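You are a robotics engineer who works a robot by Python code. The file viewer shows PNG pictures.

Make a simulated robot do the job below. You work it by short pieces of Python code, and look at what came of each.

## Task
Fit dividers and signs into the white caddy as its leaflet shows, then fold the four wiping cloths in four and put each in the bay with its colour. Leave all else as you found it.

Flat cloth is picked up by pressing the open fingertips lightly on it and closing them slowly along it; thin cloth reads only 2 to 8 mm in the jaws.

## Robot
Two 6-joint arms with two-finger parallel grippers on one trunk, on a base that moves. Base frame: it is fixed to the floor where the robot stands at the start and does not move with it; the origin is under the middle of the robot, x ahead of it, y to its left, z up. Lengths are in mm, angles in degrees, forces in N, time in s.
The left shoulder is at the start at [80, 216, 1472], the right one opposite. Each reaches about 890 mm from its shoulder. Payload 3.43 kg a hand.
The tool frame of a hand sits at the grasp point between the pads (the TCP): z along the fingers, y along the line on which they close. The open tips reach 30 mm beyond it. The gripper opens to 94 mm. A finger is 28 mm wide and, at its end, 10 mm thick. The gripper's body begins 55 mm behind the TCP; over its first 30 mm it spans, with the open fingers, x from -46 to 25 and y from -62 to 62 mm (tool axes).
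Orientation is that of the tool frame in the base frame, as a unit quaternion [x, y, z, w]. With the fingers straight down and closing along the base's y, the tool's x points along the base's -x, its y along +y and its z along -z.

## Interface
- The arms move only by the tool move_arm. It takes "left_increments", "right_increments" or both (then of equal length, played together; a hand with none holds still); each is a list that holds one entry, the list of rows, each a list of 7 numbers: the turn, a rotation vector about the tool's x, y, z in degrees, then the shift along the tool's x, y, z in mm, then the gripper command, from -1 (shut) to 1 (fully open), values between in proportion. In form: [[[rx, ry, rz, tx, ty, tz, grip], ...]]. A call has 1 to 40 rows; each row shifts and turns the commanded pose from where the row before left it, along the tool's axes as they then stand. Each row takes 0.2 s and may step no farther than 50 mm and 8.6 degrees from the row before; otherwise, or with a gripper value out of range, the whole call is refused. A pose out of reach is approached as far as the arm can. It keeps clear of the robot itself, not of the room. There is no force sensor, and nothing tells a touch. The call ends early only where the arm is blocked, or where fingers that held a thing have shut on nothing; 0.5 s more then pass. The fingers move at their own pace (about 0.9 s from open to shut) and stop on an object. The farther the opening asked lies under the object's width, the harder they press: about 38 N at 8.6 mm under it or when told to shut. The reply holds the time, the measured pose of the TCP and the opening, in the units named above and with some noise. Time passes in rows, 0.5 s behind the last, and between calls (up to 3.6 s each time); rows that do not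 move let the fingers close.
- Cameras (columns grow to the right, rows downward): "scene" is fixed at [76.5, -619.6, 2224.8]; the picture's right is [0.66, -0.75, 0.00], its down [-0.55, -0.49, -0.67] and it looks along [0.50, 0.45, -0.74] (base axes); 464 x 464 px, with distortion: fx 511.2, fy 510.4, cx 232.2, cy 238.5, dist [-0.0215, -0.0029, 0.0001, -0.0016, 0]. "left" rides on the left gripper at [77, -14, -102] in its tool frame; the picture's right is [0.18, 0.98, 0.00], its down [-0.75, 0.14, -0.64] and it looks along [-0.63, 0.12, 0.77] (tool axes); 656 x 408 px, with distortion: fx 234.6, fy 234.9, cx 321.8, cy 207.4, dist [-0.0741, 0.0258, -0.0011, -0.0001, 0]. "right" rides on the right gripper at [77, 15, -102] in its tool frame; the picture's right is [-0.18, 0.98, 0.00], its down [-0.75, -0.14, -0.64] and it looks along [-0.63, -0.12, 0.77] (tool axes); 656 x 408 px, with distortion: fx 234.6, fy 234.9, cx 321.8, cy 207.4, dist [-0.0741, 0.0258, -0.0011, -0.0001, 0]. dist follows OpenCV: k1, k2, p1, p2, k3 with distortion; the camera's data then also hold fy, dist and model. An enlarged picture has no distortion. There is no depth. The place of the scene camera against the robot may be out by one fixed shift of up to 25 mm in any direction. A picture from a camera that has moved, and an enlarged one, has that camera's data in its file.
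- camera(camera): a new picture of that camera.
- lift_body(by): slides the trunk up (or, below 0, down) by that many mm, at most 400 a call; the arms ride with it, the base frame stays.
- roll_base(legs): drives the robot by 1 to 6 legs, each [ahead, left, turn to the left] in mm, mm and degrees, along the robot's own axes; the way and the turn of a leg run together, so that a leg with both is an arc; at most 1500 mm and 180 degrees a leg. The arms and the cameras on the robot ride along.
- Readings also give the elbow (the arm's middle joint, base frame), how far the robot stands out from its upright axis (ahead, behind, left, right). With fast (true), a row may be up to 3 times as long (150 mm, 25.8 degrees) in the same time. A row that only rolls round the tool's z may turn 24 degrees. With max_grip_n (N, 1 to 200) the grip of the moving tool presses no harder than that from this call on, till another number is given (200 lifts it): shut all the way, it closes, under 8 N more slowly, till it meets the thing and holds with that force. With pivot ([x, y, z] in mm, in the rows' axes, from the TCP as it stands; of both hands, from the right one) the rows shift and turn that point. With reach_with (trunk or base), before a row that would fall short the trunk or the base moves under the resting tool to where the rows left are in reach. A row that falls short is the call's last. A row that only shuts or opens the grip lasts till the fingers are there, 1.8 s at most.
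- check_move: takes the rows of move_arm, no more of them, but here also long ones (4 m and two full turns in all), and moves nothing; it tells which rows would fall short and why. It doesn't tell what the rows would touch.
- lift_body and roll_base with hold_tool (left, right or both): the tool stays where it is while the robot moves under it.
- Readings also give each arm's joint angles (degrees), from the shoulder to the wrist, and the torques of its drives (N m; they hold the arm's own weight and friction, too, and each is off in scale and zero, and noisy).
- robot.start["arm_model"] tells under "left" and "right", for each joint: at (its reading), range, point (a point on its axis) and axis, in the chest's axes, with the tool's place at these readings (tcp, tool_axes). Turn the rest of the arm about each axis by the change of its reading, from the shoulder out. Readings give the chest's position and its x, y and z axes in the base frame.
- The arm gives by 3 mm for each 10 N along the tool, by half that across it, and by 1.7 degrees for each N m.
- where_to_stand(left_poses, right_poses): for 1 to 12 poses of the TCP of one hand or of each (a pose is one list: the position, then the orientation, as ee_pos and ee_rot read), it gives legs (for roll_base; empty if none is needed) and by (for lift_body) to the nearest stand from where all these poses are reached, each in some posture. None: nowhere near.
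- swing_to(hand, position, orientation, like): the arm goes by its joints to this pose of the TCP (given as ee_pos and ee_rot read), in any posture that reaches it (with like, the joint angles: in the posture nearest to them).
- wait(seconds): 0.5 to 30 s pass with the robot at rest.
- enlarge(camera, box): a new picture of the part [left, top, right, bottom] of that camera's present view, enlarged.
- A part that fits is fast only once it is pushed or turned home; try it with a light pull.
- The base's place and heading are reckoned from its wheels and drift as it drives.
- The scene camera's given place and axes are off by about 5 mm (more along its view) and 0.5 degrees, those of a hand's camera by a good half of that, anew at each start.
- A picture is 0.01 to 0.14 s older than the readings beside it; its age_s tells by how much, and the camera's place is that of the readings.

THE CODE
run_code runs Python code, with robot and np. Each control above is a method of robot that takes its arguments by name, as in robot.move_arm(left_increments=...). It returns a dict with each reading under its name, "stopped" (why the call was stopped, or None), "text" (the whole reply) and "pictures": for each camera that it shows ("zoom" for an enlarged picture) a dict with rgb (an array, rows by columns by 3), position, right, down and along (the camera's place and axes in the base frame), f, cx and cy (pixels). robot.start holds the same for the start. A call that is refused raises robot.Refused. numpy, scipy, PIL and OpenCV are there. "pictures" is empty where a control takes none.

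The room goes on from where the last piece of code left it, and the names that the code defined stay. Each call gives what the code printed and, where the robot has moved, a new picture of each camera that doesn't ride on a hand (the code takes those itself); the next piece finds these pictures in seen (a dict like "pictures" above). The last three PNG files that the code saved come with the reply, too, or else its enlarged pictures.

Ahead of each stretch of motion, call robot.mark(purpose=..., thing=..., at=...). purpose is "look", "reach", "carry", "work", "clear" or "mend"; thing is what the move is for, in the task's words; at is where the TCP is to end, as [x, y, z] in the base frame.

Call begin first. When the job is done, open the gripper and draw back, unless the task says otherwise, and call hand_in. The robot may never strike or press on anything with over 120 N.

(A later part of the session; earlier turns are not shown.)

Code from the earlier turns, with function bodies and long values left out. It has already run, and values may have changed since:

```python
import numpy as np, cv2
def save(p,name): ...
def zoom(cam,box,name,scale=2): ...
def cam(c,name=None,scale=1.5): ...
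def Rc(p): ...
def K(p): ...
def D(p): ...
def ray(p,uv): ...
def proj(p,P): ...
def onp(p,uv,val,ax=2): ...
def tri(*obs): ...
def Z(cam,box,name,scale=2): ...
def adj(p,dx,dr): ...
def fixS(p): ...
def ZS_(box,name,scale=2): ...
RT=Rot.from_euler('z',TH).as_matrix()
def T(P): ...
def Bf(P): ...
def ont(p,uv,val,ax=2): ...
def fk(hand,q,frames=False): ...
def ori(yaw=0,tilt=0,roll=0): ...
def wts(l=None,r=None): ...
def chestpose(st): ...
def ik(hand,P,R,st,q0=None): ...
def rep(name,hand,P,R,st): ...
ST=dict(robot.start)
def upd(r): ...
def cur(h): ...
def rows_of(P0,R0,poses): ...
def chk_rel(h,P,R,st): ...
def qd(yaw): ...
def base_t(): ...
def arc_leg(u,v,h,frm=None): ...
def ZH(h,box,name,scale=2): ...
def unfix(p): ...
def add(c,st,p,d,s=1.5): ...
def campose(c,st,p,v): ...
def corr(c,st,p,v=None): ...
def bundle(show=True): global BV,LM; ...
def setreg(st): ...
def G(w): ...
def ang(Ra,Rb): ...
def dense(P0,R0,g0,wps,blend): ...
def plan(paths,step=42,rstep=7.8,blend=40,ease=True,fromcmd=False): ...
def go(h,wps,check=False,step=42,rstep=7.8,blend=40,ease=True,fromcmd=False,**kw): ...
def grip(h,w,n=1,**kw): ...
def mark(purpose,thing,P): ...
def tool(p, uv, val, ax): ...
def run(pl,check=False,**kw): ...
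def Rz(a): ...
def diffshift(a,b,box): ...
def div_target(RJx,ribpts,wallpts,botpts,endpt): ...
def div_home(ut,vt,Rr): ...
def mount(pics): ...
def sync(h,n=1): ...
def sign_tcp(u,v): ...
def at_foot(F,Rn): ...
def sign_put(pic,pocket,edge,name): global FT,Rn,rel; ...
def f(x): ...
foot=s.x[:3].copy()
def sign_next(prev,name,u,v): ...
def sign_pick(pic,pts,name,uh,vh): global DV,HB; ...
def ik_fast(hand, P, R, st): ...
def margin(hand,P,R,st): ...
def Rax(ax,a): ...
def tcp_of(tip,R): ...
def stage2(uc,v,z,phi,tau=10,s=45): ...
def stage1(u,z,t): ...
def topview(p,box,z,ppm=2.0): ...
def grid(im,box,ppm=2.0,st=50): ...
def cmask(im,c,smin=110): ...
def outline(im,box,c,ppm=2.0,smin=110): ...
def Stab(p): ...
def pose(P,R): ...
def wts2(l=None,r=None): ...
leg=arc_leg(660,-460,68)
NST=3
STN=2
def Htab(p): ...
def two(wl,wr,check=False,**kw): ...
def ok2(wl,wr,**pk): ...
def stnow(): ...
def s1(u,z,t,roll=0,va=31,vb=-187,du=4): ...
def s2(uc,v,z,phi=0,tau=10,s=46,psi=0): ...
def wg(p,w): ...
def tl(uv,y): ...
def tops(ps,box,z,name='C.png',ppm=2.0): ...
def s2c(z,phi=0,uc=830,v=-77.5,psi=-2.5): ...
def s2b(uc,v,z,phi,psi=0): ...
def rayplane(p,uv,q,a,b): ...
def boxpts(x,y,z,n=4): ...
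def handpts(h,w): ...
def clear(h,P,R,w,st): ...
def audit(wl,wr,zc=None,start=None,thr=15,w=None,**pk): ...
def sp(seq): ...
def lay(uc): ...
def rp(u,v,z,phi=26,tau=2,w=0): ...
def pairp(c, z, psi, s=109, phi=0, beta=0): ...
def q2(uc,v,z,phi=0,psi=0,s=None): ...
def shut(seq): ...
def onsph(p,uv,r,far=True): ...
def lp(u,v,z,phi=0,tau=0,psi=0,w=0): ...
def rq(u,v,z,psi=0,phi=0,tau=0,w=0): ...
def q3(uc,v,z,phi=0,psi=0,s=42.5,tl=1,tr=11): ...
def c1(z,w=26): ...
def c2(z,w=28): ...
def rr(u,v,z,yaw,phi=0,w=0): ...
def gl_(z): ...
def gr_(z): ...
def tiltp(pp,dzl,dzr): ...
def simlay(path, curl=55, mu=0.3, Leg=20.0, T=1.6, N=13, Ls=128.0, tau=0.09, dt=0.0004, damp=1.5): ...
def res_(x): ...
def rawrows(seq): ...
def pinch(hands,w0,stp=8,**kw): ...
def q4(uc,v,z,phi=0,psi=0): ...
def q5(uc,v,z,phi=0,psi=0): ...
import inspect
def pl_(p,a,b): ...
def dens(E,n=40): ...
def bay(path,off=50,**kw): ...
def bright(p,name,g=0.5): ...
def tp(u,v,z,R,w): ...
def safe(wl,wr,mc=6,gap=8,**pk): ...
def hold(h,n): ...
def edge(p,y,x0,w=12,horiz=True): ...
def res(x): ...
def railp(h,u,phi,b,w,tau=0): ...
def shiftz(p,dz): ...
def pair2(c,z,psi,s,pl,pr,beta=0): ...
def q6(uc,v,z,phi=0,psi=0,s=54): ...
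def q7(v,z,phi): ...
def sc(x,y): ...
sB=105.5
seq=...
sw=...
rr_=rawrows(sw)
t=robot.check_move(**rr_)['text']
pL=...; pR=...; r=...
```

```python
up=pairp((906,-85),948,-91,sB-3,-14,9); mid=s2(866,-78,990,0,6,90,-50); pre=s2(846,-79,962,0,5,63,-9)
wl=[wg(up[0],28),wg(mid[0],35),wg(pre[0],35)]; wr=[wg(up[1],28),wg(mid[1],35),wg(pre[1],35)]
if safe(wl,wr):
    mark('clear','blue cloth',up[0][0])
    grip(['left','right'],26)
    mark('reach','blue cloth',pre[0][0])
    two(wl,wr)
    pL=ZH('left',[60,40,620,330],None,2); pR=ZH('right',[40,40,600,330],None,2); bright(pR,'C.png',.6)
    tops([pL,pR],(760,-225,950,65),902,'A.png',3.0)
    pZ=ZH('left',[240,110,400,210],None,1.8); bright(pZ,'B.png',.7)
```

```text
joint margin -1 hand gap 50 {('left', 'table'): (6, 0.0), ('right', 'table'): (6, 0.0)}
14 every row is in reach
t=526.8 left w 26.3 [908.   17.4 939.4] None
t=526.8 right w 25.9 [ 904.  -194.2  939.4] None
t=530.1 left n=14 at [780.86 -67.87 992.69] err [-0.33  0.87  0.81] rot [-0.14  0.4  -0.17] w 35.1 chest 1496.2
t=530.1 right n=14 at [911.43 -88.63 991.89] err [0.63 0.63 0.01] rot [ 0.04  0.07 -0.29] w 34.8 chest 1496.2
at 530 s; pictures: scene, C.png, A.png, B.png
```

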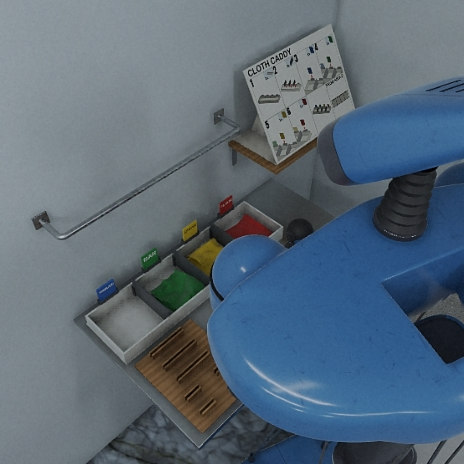

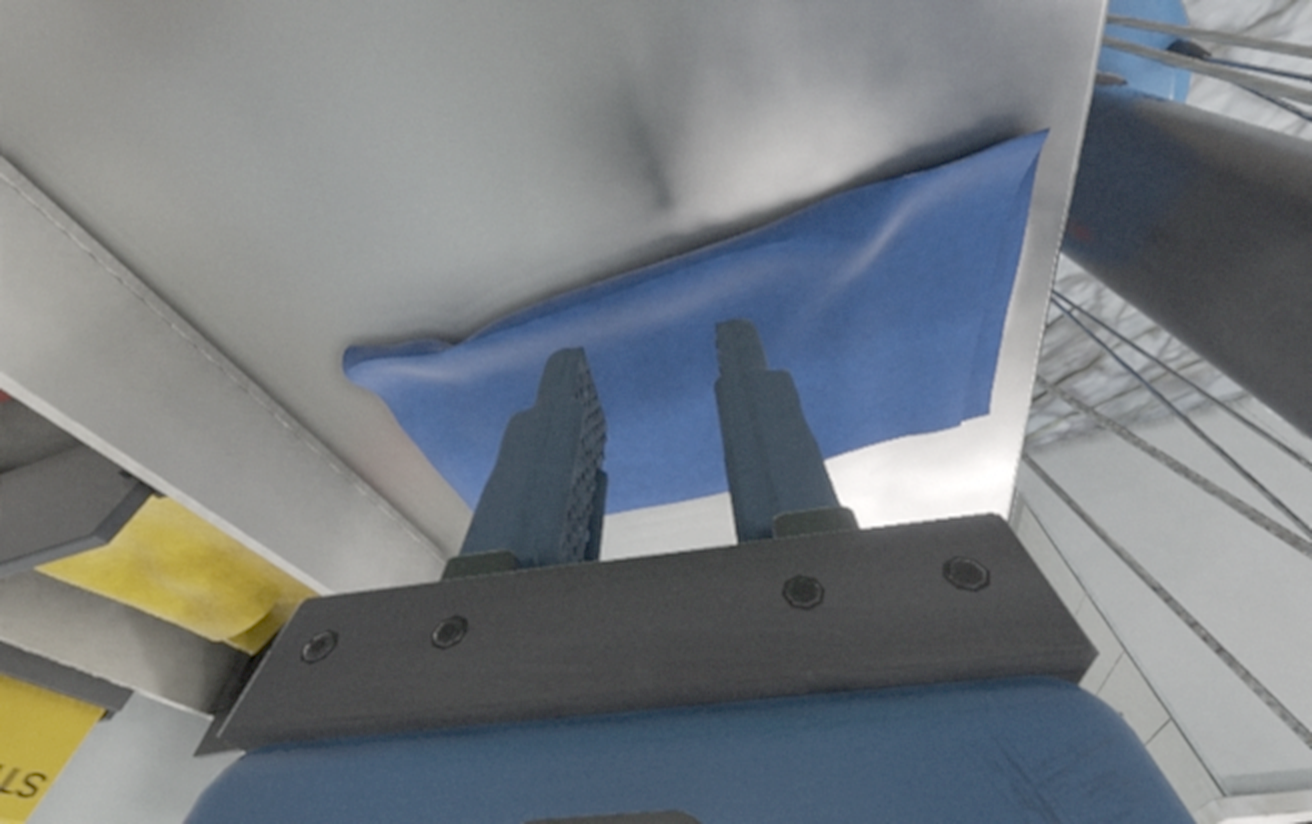

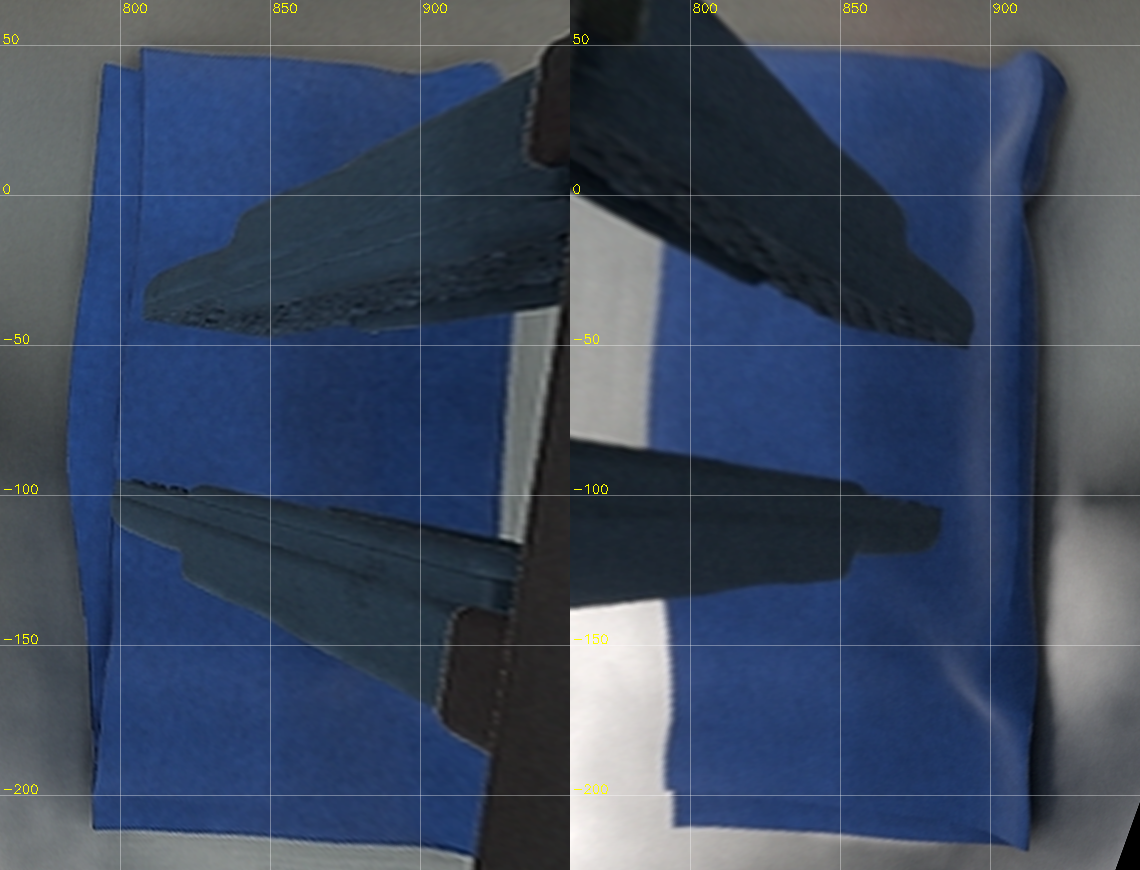

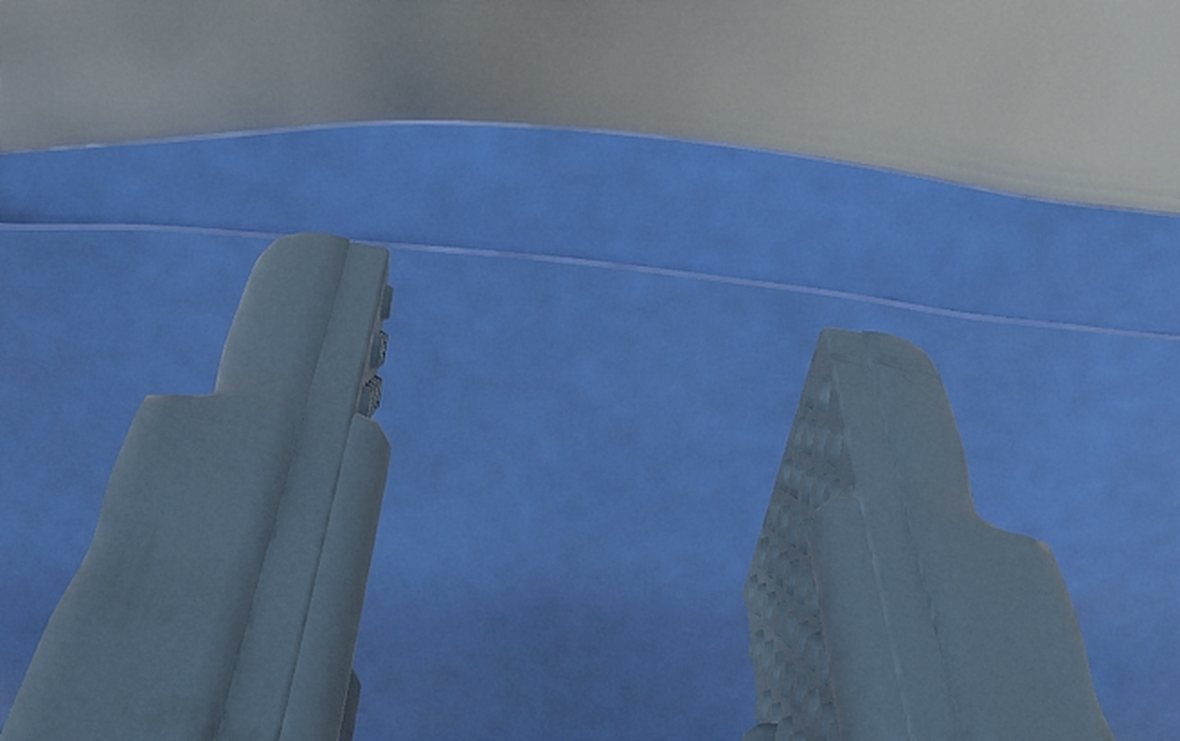

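```python
Z_=Htab(pZ); E=np.array([onp(Z_,q,902) for q in((200,230),(400,247),(600,262),(800,290),(950,315))]); print(E.round(1)[:,:2].tolist())
print(np.array([onp(Z_,q,901) for q in((200,136),(400,122),(600,130),(800,157),(950,183))]).round(1)[:,:2].tolist())
c=np.polyfit(E[:,1],E[:,0],1); ue=np.polyval(c,-82); psi=-np.degrees(np.arctan(c[0])); print(ue,psi)
wl=[lp(ue-15.8,-82,922,0,0.5,psi,35),lp(ue-15.3,-82,899,0,0,psi,35)]
wr=[rq(899,-85,926,-1,0,5,35),rq(899,-85,900.5,-1,0,4,35)]
if safe(wl,wr,step=26,blend=15):
    two(wl,wr,step=26,blend=15)
    pL=ZH('left',[250,110,410,210],None,1.6); bright(pL,'A.png',.6); pR=ZH('right',[200,80,460,242],None,1.6); bright(pR,'C.png',.6)
```

```text
[[797.2, -117.2], [798.6, -93.3], [799.6, -69.1], [802.5, -44.6], [805.2, -25.7]]
[[785.8, -115.8], [783.3, -92.5], [783.4, -69.5], [785.9, -46.3], [788.4, -28.5]]
799.611439093869 -4.876006256674551
joint margin 8 hand gap 29 {('left', 'table'): (-1, 2.0), ('right', 'table'): (0, 2.0)}
4 every row is in reach
t=531.3 left n=4 at [785.34 -82.45 931.49] err [ 1.02 -0.45  2.49] rot [ 0.11 -0.57  0.32] w 35.1 chest 1496.5
t=531.3 right n=4 at [900.63 -84.99 932.99] err [-0.46  0.04  2.57] rot [0.21 0.13 0.34] w 34.8 chest 1496.5
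at 531 s; pictures: scene, A.png, C.png
```

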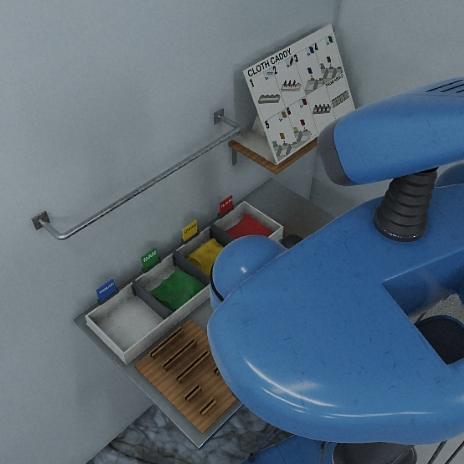

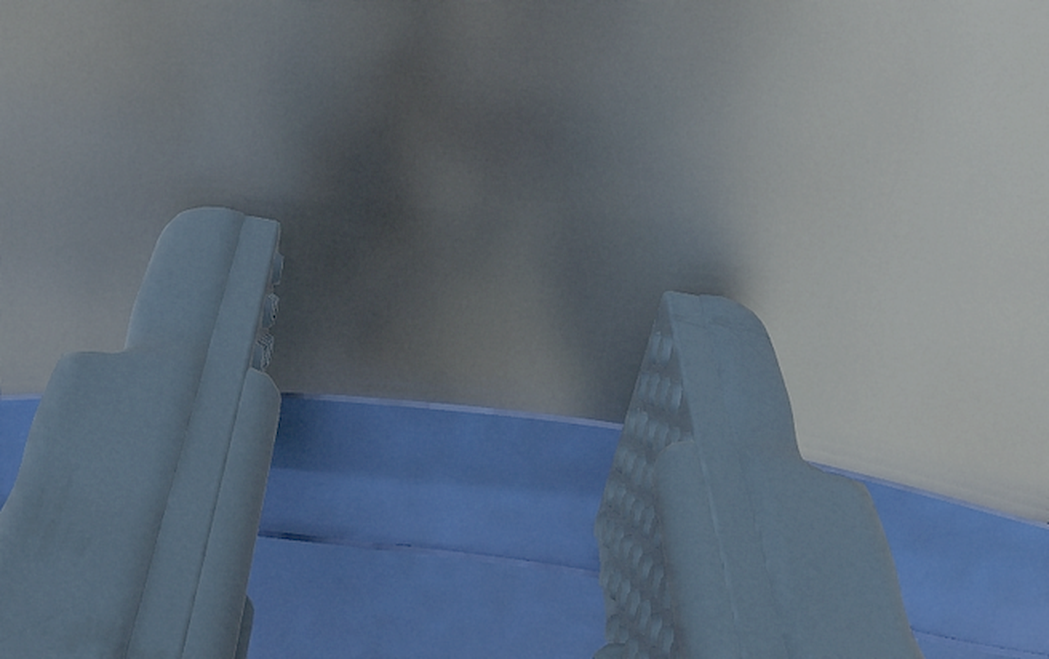

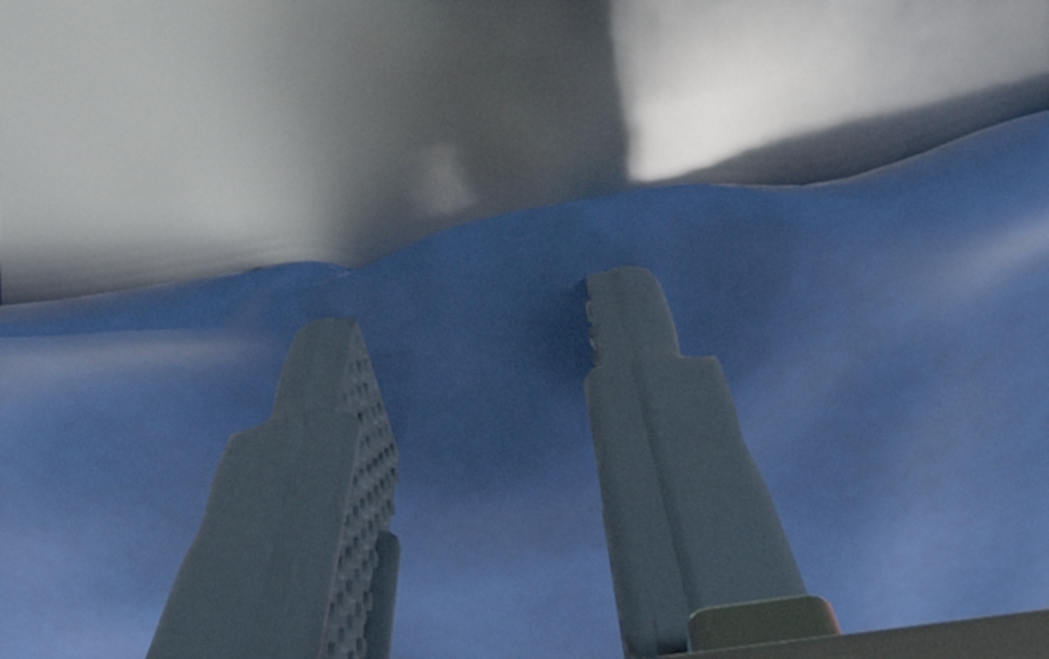

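```python
pinch(['left','right'],35)
pL=ZH('left',[200,80,460,242],None,1.6); pR=ZH('right',[200,80,460,242],None,1.6); bright(pL,'B.png',.6); bright(pR,'C.png',.6)
print(NST,STN,type(LM),len(LM)); print(list(LM)[:80])
```

```text
t=542.3 (11.0) left w 2.2 [785.5 -82.2 931.4] None
t=542.3 (11.0) right w 2.2 [900.5 -85.4 933. ] None
3 2 <class 'dict'> 38
['d2n', 'd2f', 'd3f', 'd1n', 'cfn', 'cfnb', 'bbn', 'd1f', 'd3n', 'bbf', 'r1', 'bn', 'bf', 'rn', 'rf', 'yn', 'yf', 'cbf_in', 'h4f', 'h4n', 'cbf_fl', 'r2', 'g1', 's1fa', 's1fb', 's2ba', 's2bb', 'h2f', 'h3n', 's3ba', 's3bb', 'h3f', 'h1f', 'h1n', 'cbn_in', 'h2n', 'cff', 'g2']
at 542 s; pictures: scene, B.png, C.png
```

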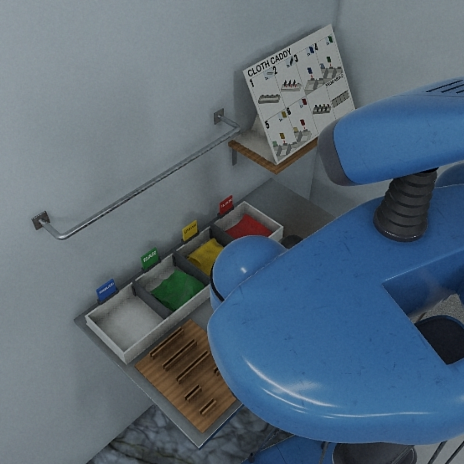

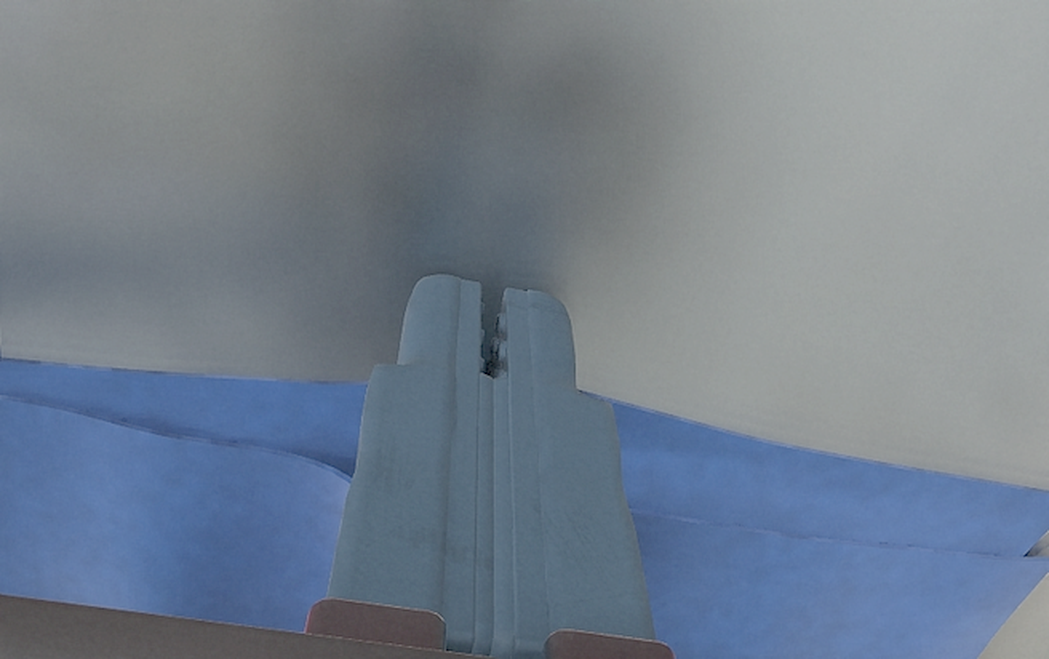

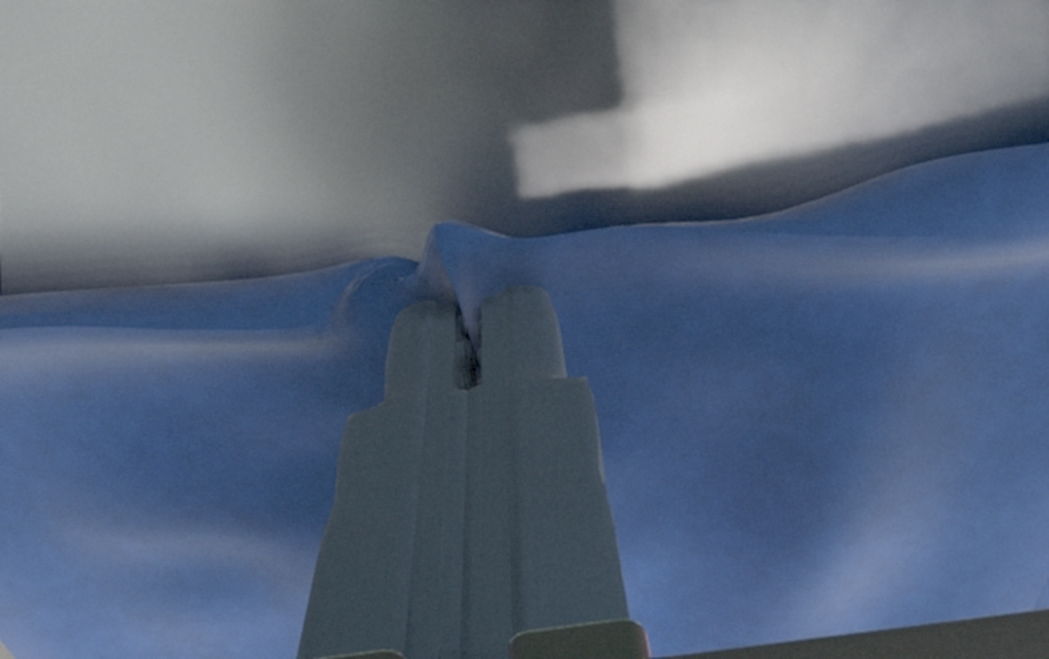

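```python
def q8(uc,v,z,phi=0,psi=0,s=57): return q3(uc,v,z,phi,psi,s,0,4)
seq=[q8(842,-83.5,950,0,-2,57),q8(841,-80,1000,6,-1.5,56.5),q8(838,-55,1075,28,-1,56)]
if safe(*shut(seq),step=30):
    mark('work','blue cloth',seq[-1][0][0])
    two(*shut(seq),step=30)
    pL=ZH('left',[0,0,656,408],None,2); pR=ZH('right',[0,0,656,408],None,2); bright(pL,'B.png',.7); bright(pR,'C.png',.6)
```

```text
joint margin 4 hand gap 27 {('left', 'table'): (1, 0.0), ('right', 'table'): (2, 0.0)}
8 every row is in reach
t=544.5 left n=8 at [ 781.76  -67.72 1099.49] err [-0.01  0.39 -2.  ] rot [-0.21  0.02 -0.35] w 2.2 chest 1496.2
t=544.5 right n=8 at [ 896.83  -69.97 1100.29] err [ 1.    0.55 -1.99] rot [-0.24  0.27 -0.33] w 2.2 chest 1496.2
at 545 s; pictures: scene, B.png, C.png
```

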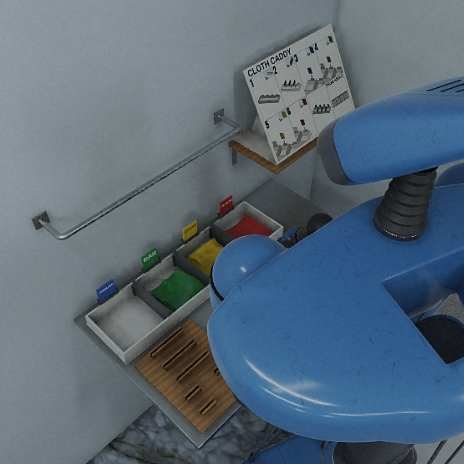

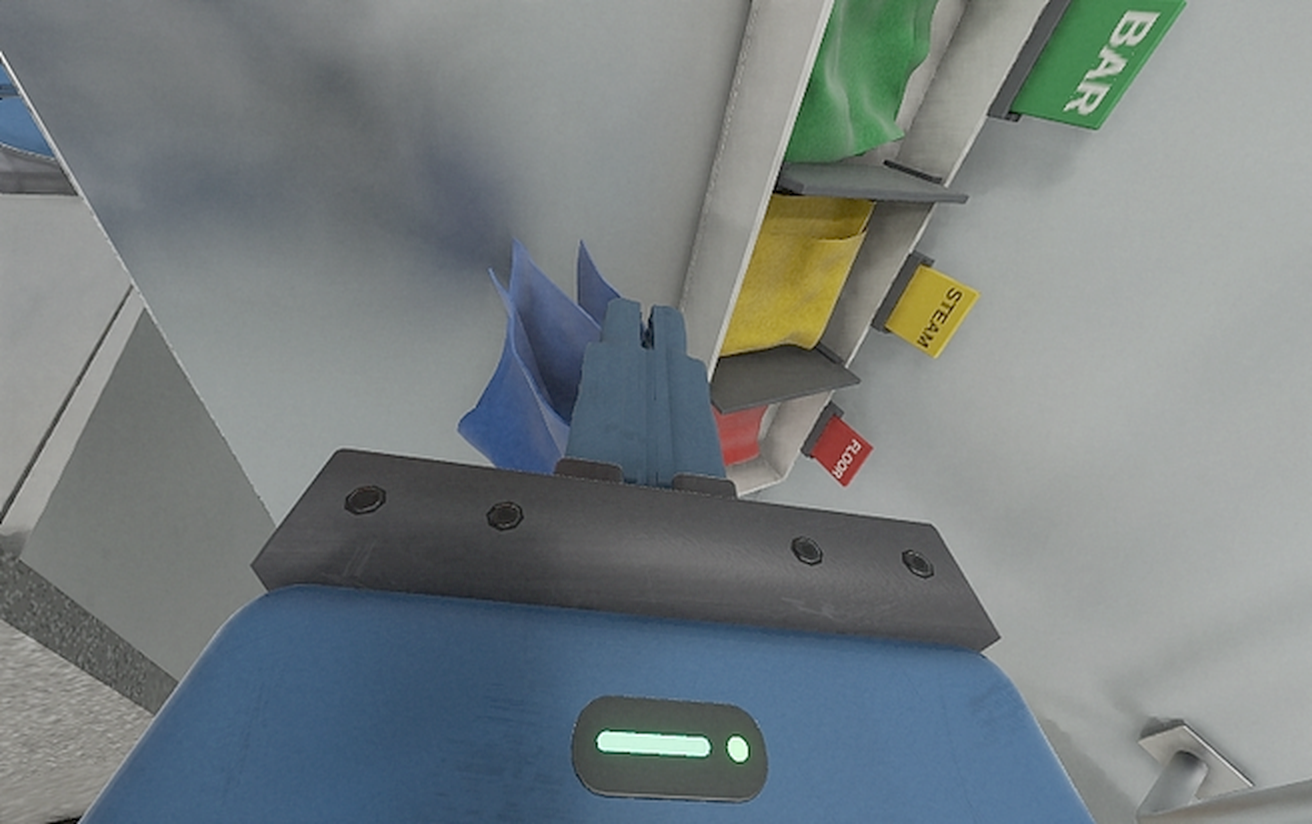

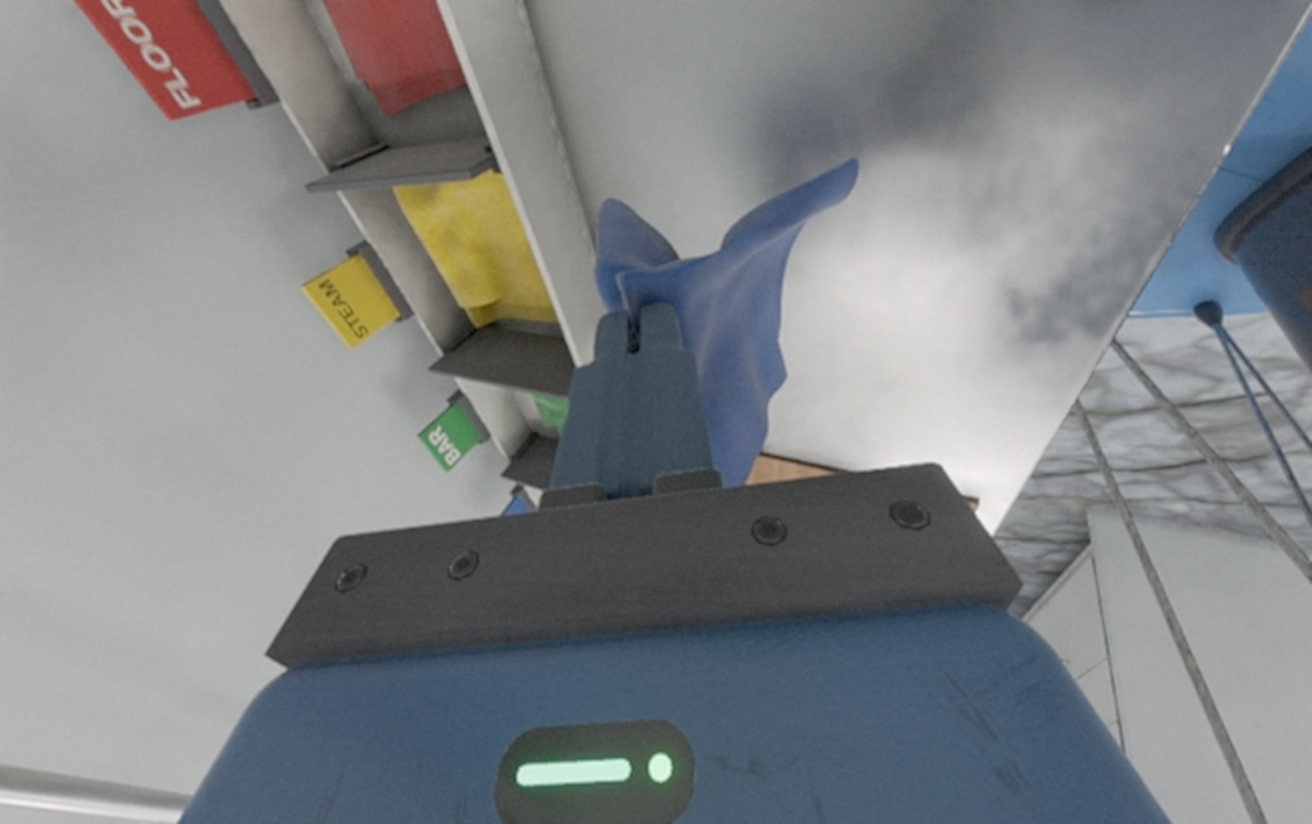

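```python
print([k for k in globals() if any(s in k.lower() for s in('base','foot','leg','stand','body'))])
print(robot.start['text'][:1800])
def q9(v,z,phi,uc=500,s=54): return q8(uc,v,z,phi,0,s)
for b in [(655,-470,90),(640,-480,88),(620,-480,85),(620,-480,90),(600,-475,82),(580,-470,80)]:
  for zc in (1420,):
    st=(*b,zc); print(b,zc,[(round(margin('left',*a,st)),round(margin('right',*c,st))) for a,c in [q9(15,1075,40),q9(90,1040,36),q9(145,1005,29),q9(212,958,19),q9(207,934,16)]])
```

```text
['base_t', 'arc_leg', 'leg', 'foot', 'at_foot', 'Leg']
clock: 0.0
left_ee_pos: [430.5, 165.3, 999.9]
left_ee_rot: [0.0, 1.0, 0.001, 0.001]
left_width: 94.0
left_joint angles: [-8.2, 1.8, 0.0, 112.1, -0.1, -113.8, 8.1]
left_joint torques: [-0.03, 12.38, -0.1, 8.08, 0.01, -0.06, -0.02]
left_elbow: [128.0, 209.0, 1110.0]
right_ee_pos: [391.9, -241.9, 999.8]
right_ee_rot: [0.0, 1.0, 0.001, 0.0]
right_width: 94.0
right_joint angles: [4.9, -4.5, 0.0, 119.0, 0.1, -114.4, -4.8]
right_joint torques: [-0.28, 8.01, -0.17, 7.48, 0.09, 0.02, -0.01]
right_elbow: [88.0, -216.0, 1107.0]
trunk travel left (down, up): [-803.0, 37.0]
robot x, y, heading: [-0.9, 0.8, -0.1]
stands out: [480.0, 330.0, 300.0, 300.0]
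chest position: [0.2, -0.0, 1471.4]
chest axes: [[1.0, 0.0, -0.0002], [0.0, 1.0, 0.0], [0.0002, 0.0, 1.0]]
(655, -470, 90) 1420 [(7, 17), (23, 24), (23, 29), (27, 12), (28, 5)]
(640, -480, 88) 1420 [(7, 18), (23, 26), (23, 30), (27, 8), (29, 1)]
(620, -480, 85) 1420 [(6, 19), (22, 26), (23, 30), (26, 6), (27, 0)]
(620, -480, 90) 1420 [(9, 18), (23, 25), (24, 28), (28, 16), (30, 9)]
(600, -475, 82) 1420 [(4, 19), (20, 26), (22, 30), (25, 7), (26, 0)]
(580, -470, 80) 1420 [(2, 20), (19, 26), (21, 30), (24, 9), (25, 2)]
at 545 s; pictures: none, as the robot has not moved
```

```python
print(type(foot),type(at_foot),leg)
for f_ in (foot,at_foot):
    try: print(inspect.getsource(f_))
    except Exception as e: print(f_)
pS=ZS_([120,320,330,464],None,2); bright(pS,'A.png',.6)
pR2=ZH('right',[480,0,656,300],None,1.6); bright(pR2,'B.png',.6)
print(ST['stands out'],ST['trunk travel left (down, up)'])
```

```text
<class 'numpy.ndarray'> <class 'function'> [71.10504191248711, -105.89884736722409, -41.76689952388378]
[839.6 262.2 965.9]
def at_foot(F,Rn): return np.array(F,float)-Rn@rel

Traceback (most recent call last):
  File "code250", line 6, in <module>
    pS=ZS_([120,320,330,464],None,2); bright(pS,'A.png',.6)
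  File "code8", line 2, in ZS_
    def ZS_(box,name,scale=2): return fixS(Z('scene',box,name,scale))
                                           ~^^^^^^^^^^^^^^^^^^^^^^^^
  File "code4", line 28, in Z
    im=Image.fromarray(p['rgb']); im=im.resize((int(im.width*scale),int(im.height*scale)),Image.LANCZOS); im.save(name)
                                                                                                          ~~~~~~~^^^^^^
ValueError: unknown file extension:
at 546 s; pictures: 1052_zoom.png
```

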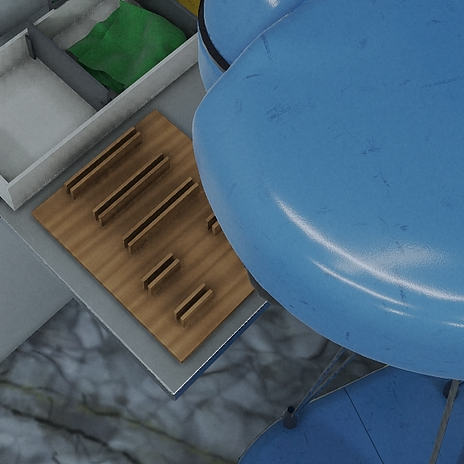

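```python
def after(l,frm=None):
    u0,v0,h0=frm or base_t(); th=np.radians(l[2]); V=np.array([[np.sin(th)/th,-(1-np.cos(th))/th],[(1-np.cos(th))/th,np.sin(th)/th]])
    d=Rz(h0)[:2,:2]@V@np.array(l[:2]); return (u0+d[0],v0+d[1],h0+l[2])
for f_ in (0.4,0.5,0.55,0.6,0.7,1.0):
    b=after([-x*f_ for x in leg])
    for zc in (1440,1415):
        st=(*b,zc); print(f_,np.round(b,1),zc,[(round(margin('left',*a,st)),round(margin('right',*c,st))) for a,c in [q9(15,1075,40),q9(90,1040,36),q9(145,1005,29),q9(212,958,19),q9(207,934,16)]])
```

```text
0.4 [ 607.4 -478.4   85.1] 1440 [(8, 22), (25, 29), (26, 33), (29, 6), (31, -1)]
0.4 [ 607.4 -478.4   85.1] 1415 [(5, 18), (21, 25), (22, 29), (25, 11), (26, 4)]
0.5 [ 596.5 -484.9   89.3] 1440 [(12, 21), (27, 28), (27, 31), (32, 13), (30, 6)]
0.5 [ 596.5 -484.9   89.3] 1415 [(9, 17), (22, 24), (23, 27), (28, 18), (29, 11)]
0.55 [ 591.3 -488.5   91.4] 1440 [(14, 21), (27, 28), (28, 31), (31, 16), (24, 9)]
0.55 [ 591.3 -488.5   91.4] 1415 [(12, 17), (23, 24), (24, 27), (30, 21), (29, 14)]
0.6 [ 586.1 -492.3   93.5] 1440 [(16, 21), (28, 27), (29, 30), (26, 19), (18, 12)]
0.6 [ 586.1 -492.3   93.5] 1415 [(14, 17), (23, 23), (25, 26), (31, 24), (24, 18)]
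0.7 [ 576.3 -500.4   97.7] 1440 [(21, 21), (29, 27), (31, 29), (14, 25), (7, 18)]
0.7 [ 576.3 -500.4   97.7] 1415 [(19, 16), (25, 23), (27, 25), (19, 30), (12, 23)]
1.0 [ 550.6 -528.7  110.2] 1440 [(28, 14), (35, 26), (29, 27), (-99, 32), (-99, 32)]
1.0 [ 550.6 -528.7  110.2] 1415 [(24, 12), (31, 22), (33, 23), (-99, 28), (-99, 29)]
at 546 s; pictures: none, as the robot has not moved
```

```python
uB=499
mark('carry','blue cloth',q9(207,934,16,uB)[0][0])
r=upd(robot.roll_base(legs=[[-x*0.52 for x in leg]])); print(r['stopped'],ST['clock'],np.round(base_t(),1),cur('left')[0],cur('right')[0],ST['left_width'],ST['right_width'],ST['chest position'])
SKIP=()
seq=[q9(5,1072,40,uB,55)]
if r['stopped'] is None and safe(*shut(seq),step=32):
    two(*shut(seq),step=32)
    r=upd(robot.lift_body(by=-72,hold_tool='both')); print(r['stopped'],ST['clock'],ST['chest position'],cur('left')[0],cur('right')[0],ST['left_width'],ST['right_width'])
    pL=ZH('left',[170,20,490,230],None,2); pR=ZH('right',[170,20,490,230],None,2); bright(pL,'B.png',.7); bright(pR,'C.png',.6)
```

```text
None 548.6 [ 595.8 -484.7   89.9] [ 568.5  -75.1 1099.4] [ 676.3  -35.3 1100.4] 2.2 2.2 [579.4, -519.1, 1496.2]
joint margin 7 hand gap 24 {}
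6 every row is in reach
t=550.6 left n=6 at [ 445.55  -13.62 1094.99] err [1.55 0.66 0.01] rot [-0.12 -0.03  0.08] w 2.2 chest 1496.2
t=550.6 right n=6 at [ 557.53  -14.13 1095.59] err [ 1.44  0.73 -0.08] rot [0.06 0.06 0.24] w 2.2 chest 1496.2
None 552.5 [580.6, -518.5, 1424.3] [ 445.2  -13.5 1095.3] [ 557.2  -14.4 1096.3] 2.2 2.2
at 553 s; pictures: scene, B.png, C.png
```

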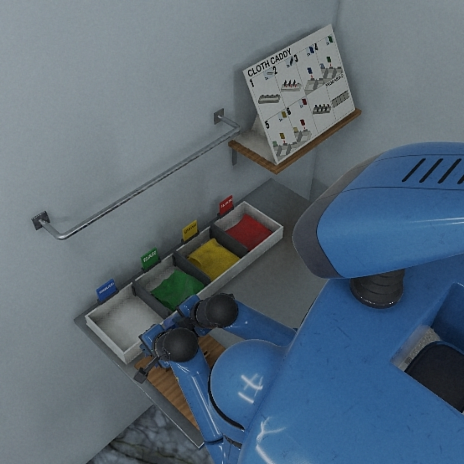

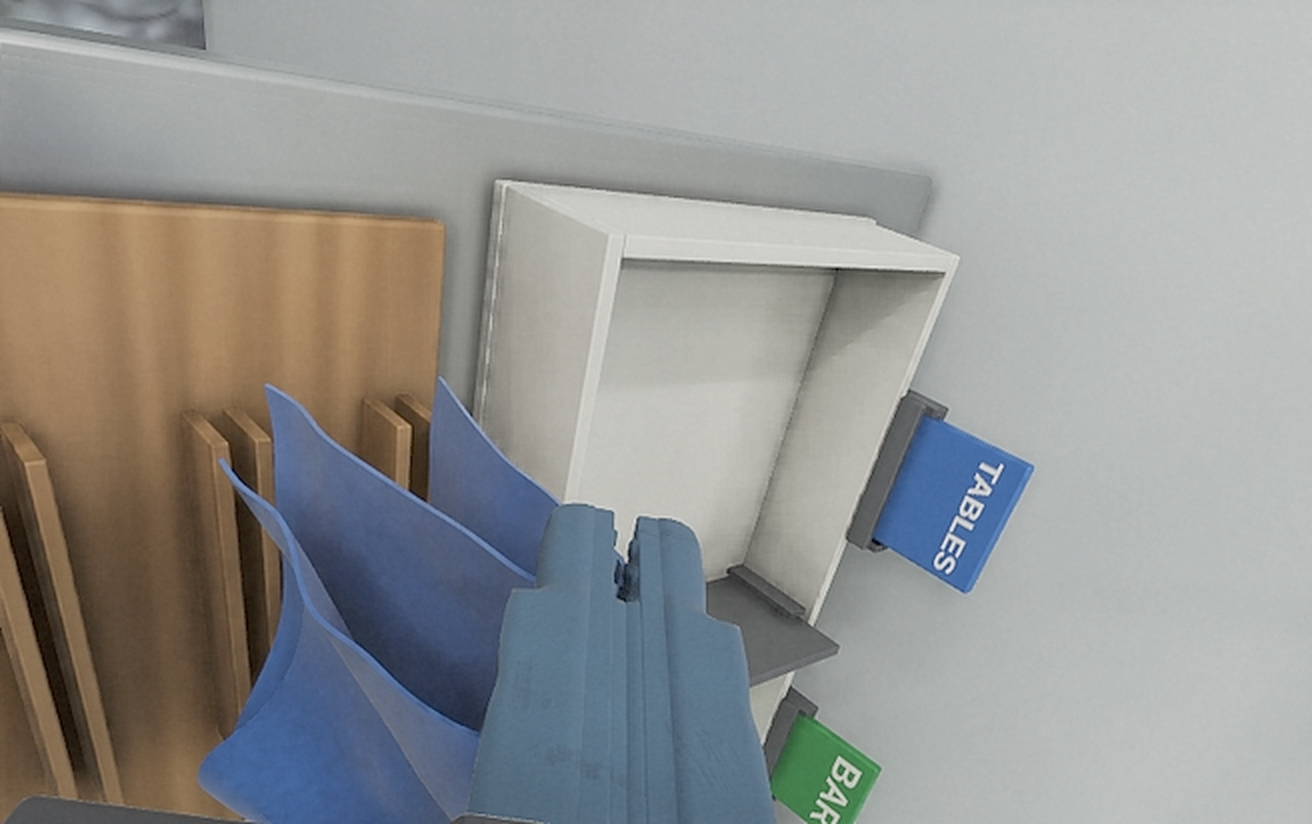

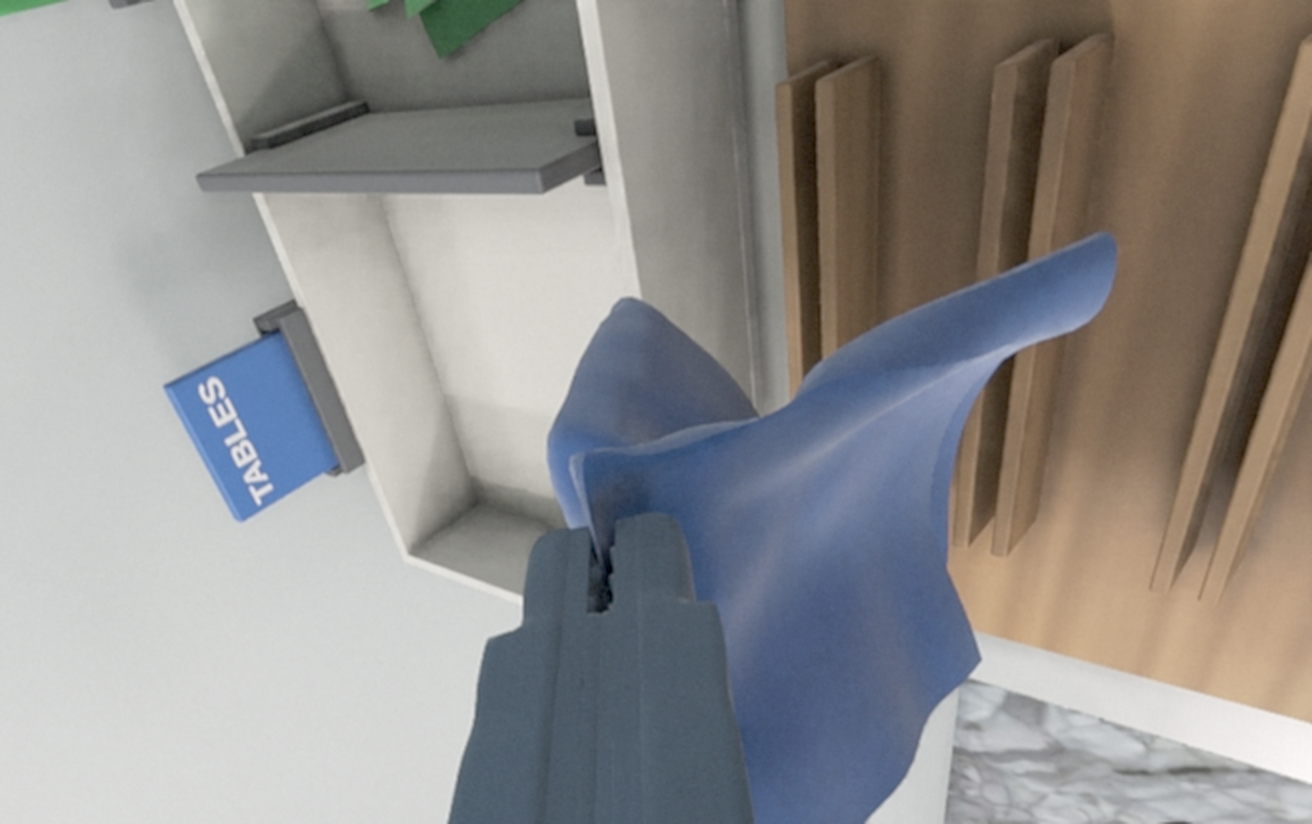

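```python
L_=Htab(pL); R_=Htab(pR)
print('rear-left outer',tri((L_,(959,256)),(R_,(407,561))),'front-left',onp(L_,(611,232),960).round(1),onp(L_,(959,256),960).round(1))
print('div1',[onp(R_,q,982).round(1) for q in((197,175),(203,191),(541,172),(543,191))],[onp(L_,q,982).round(1) for q in((838,648),(837,657))])
print('sign',tri((L_,(1034,466)),(R_,(240,521))),tri((L_,(968,593)),(R_,(164,385))))
print({k:LM[k].round(1).tolist() for k in('cfn','cfnb','bbn','cbn_in','h1n','h1f','d1n','d1f')})
print('near outer',tri((L_,(220,460)),(R_,(981,660))),'spine',tri((L_,(200,775)),(R_,(1112,238))))
A=cur('right')[0]+30*cur('right')[1][:,2]; print(A.round(),[onsph(R_,(627,297),r_).round() for r_ in(100,112)])
A=cur('left')[0]+30*cur('left')[1][:,2]; print(A.round(),[onsph(L_,q,115).round() for q in((266,384),(441,377))])
```

```text
rear-left outer (array([419.7, 273.9, 957.6]), [0.1, 0.1]) front-left [416.5  88.5 960. ] [419.1 269.6 960. ]
div1 [array([597.7, 261.8, 982. ]), array([592.8, 262.7, 982. ]), array([595. ,  93.4, 982. ]), array([590.9,  94.2, 982. ])] [array([592.1, 261.5, 982. ]), array([598.5, 264.3, 982. ])]
sign (array([ 479.4,  278.3, 1022.8]), [0.2, 0.2]) (array([ 539.4,  276.8, 1023.3]), [0.2, 0.2])
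{'cfn': [415.4, 88.3, 959.3], 'cfnb': [414.6, 87.6, 904.1], 'bbn': [427.4, 66.6, 905.4], 'cbn_in': [420.5, 264.9, 957.5], 'h1n': [478.1, 264.0, 984.2], 'h1f': [539.4, 282.6, 973.6], 'd1n': [452.5, 47.1, 981.4], 'd1f': [622.3, 47.8, 980.1]}
near outer (array([467.2, -20.6, 963.2]), [1.2, 1.2]) spine (array([572.8, -32.6, 952. ]), [1.3, 1.3])
[ 555.    5. 1073.] [array([572.,  62., 993.]), array([568.,  71., 984.])]
[ 445.    6. 1072.] [array([452.,  -8., 958.]), array([452.,  37., 962.])]
at 553 s; pictures: none, as the robot has not moved
```

```python
BV[22:25]-=RT@np.array([4.,2.,0]); setreg(2)
L_=Htab(pL); R_=Htab(pR); print(tri((L_,(959,256)),(R_,(407,561)))[0].round(1),onp(R_,(200,183),982).round(1),cur('left')[0])
uB=497.5
comb=[q9(v,z,ph,uB,54) for v,z,ph in((24,1046,37),(90,1030,34),(145,1006,29),(190,982,23),(211,958,19),(205,934,16))]
if safe(*shut(comb),step=27,blend=25):
    two(*shut(comb),step=27,blend=25)
    pL=ZH('left',[100,80,440,300],None,1.6); pR=ZH('right',[230,100,550,300],None,1.6); bright(pL,'B.png',.7); bright(pR,'C.png',.6); pS=ZS_([75,270,175,370],'A.png',2)
```

```text
[415.7 271.9 957.6] [591.3 260.3 982. ] [ 441.2  -15.5 1095.3]
joint margin 9 hand gap 23 {('left', 'endL'): (9, 4.8)}
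11 every row is in reach
t=555.5 left n=11 at [443.54 195.68 962.39] err [ 0.04 -1.05 -0.44] rot [-0.02  0.33 -0.18] w 2.2 chest 1424.3
t=555.5 right n=11 at [552.96 196.23 962.59] err [-0.63 -0.25 -1.11] rot [ 0.01 -0.14  0.23] w 2.2 chest 1424.3
at 556 s; pictures: scene, B.png, C.png, A.png
```

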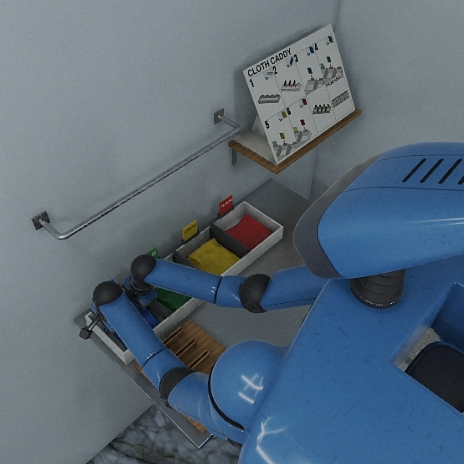

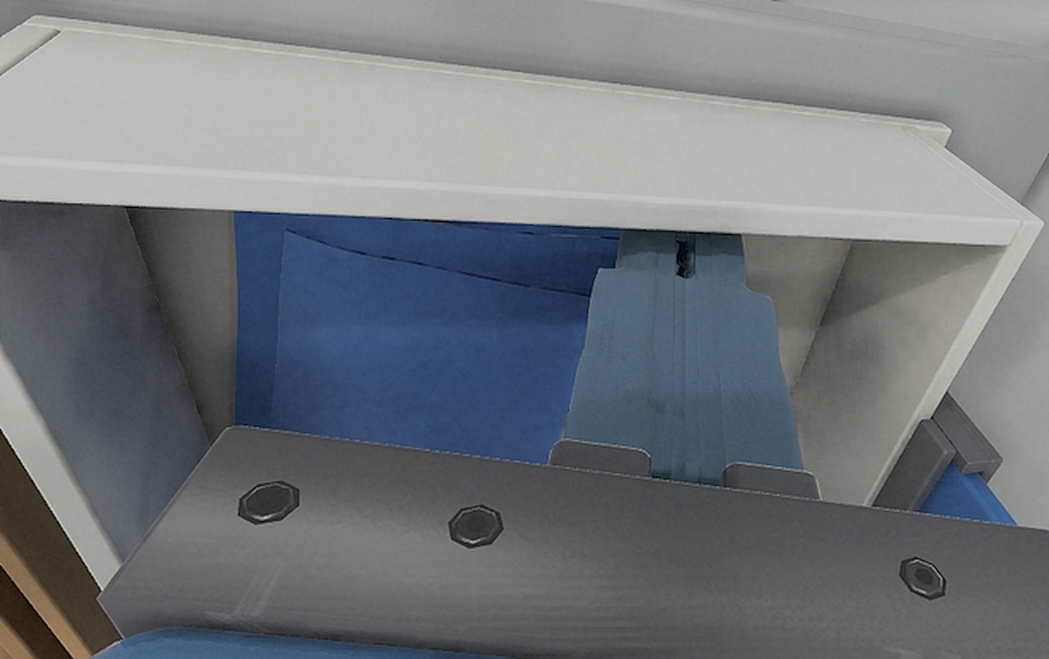

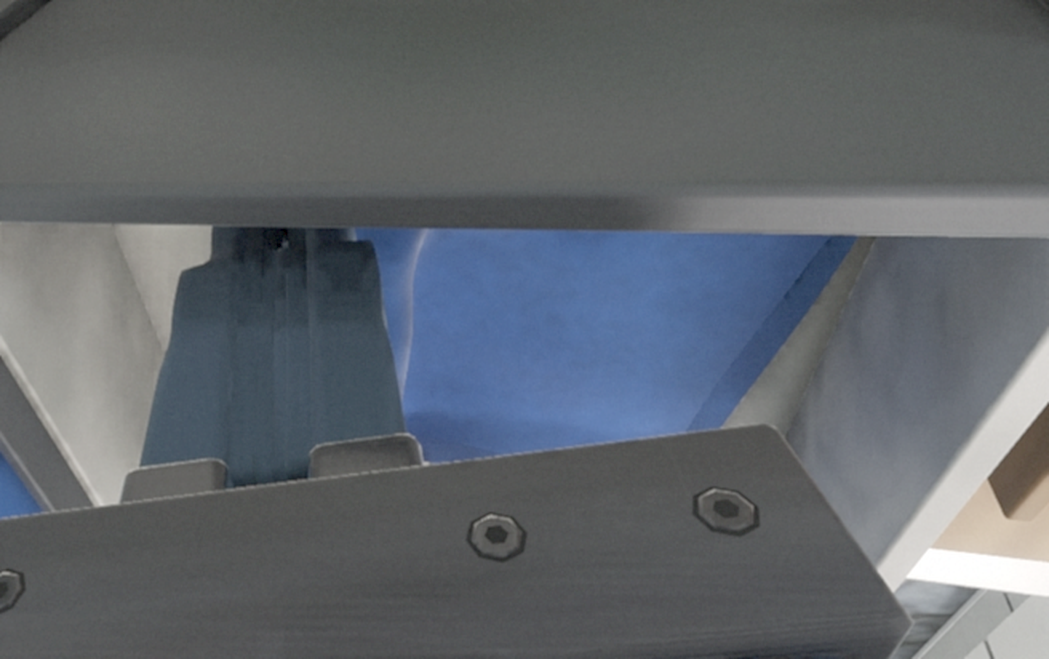

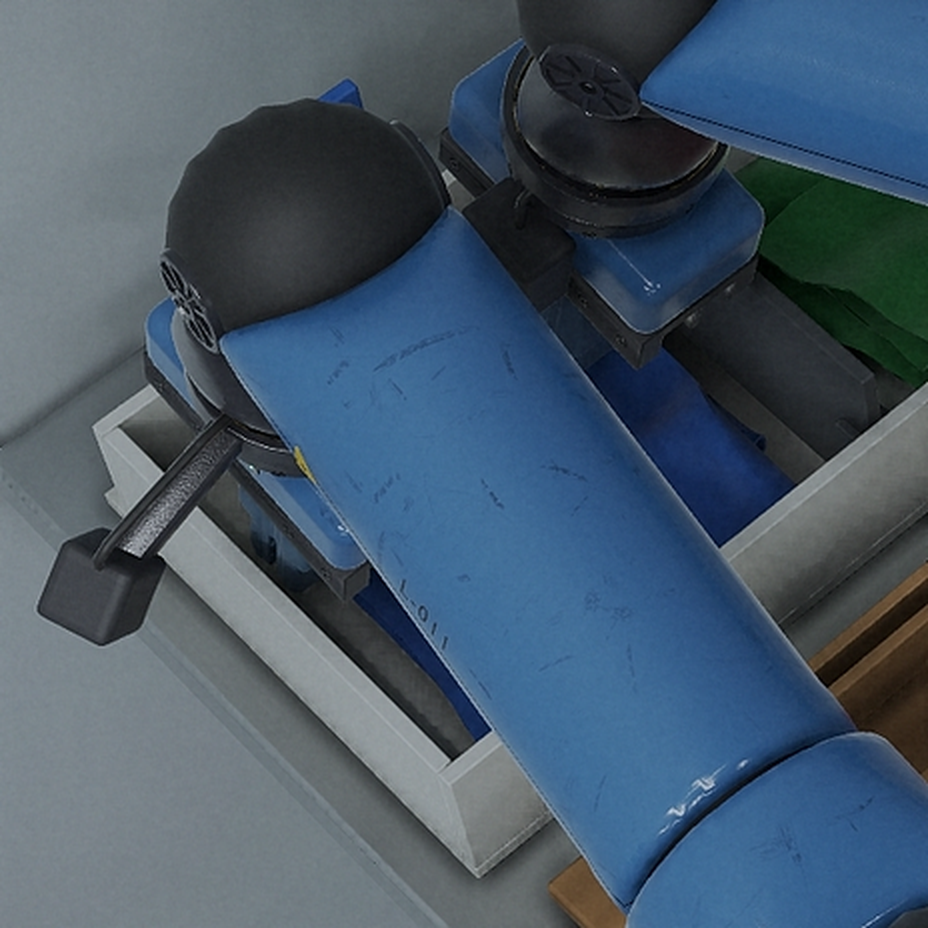

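```python
pS=ZS_([135,300,170,335],'A.png',2); bright(pS,'A.png',.55); S_=corr('S',0,pS)
S0=corr('S',0,ZS_([75,270,175,370],'B.png',2)); print([onp(S0,q,910).round() for q in((765,445),(765,436),(710,400),(795,482),(700,380))])
```

```text
[array([576., 140., 910.]), array([578., 143., 910.]), array([575., 167., 910.]), array([573., 122., 910.]), array([578., 175., 910.])]
at 556 s; pictures: A.png, B.png
```

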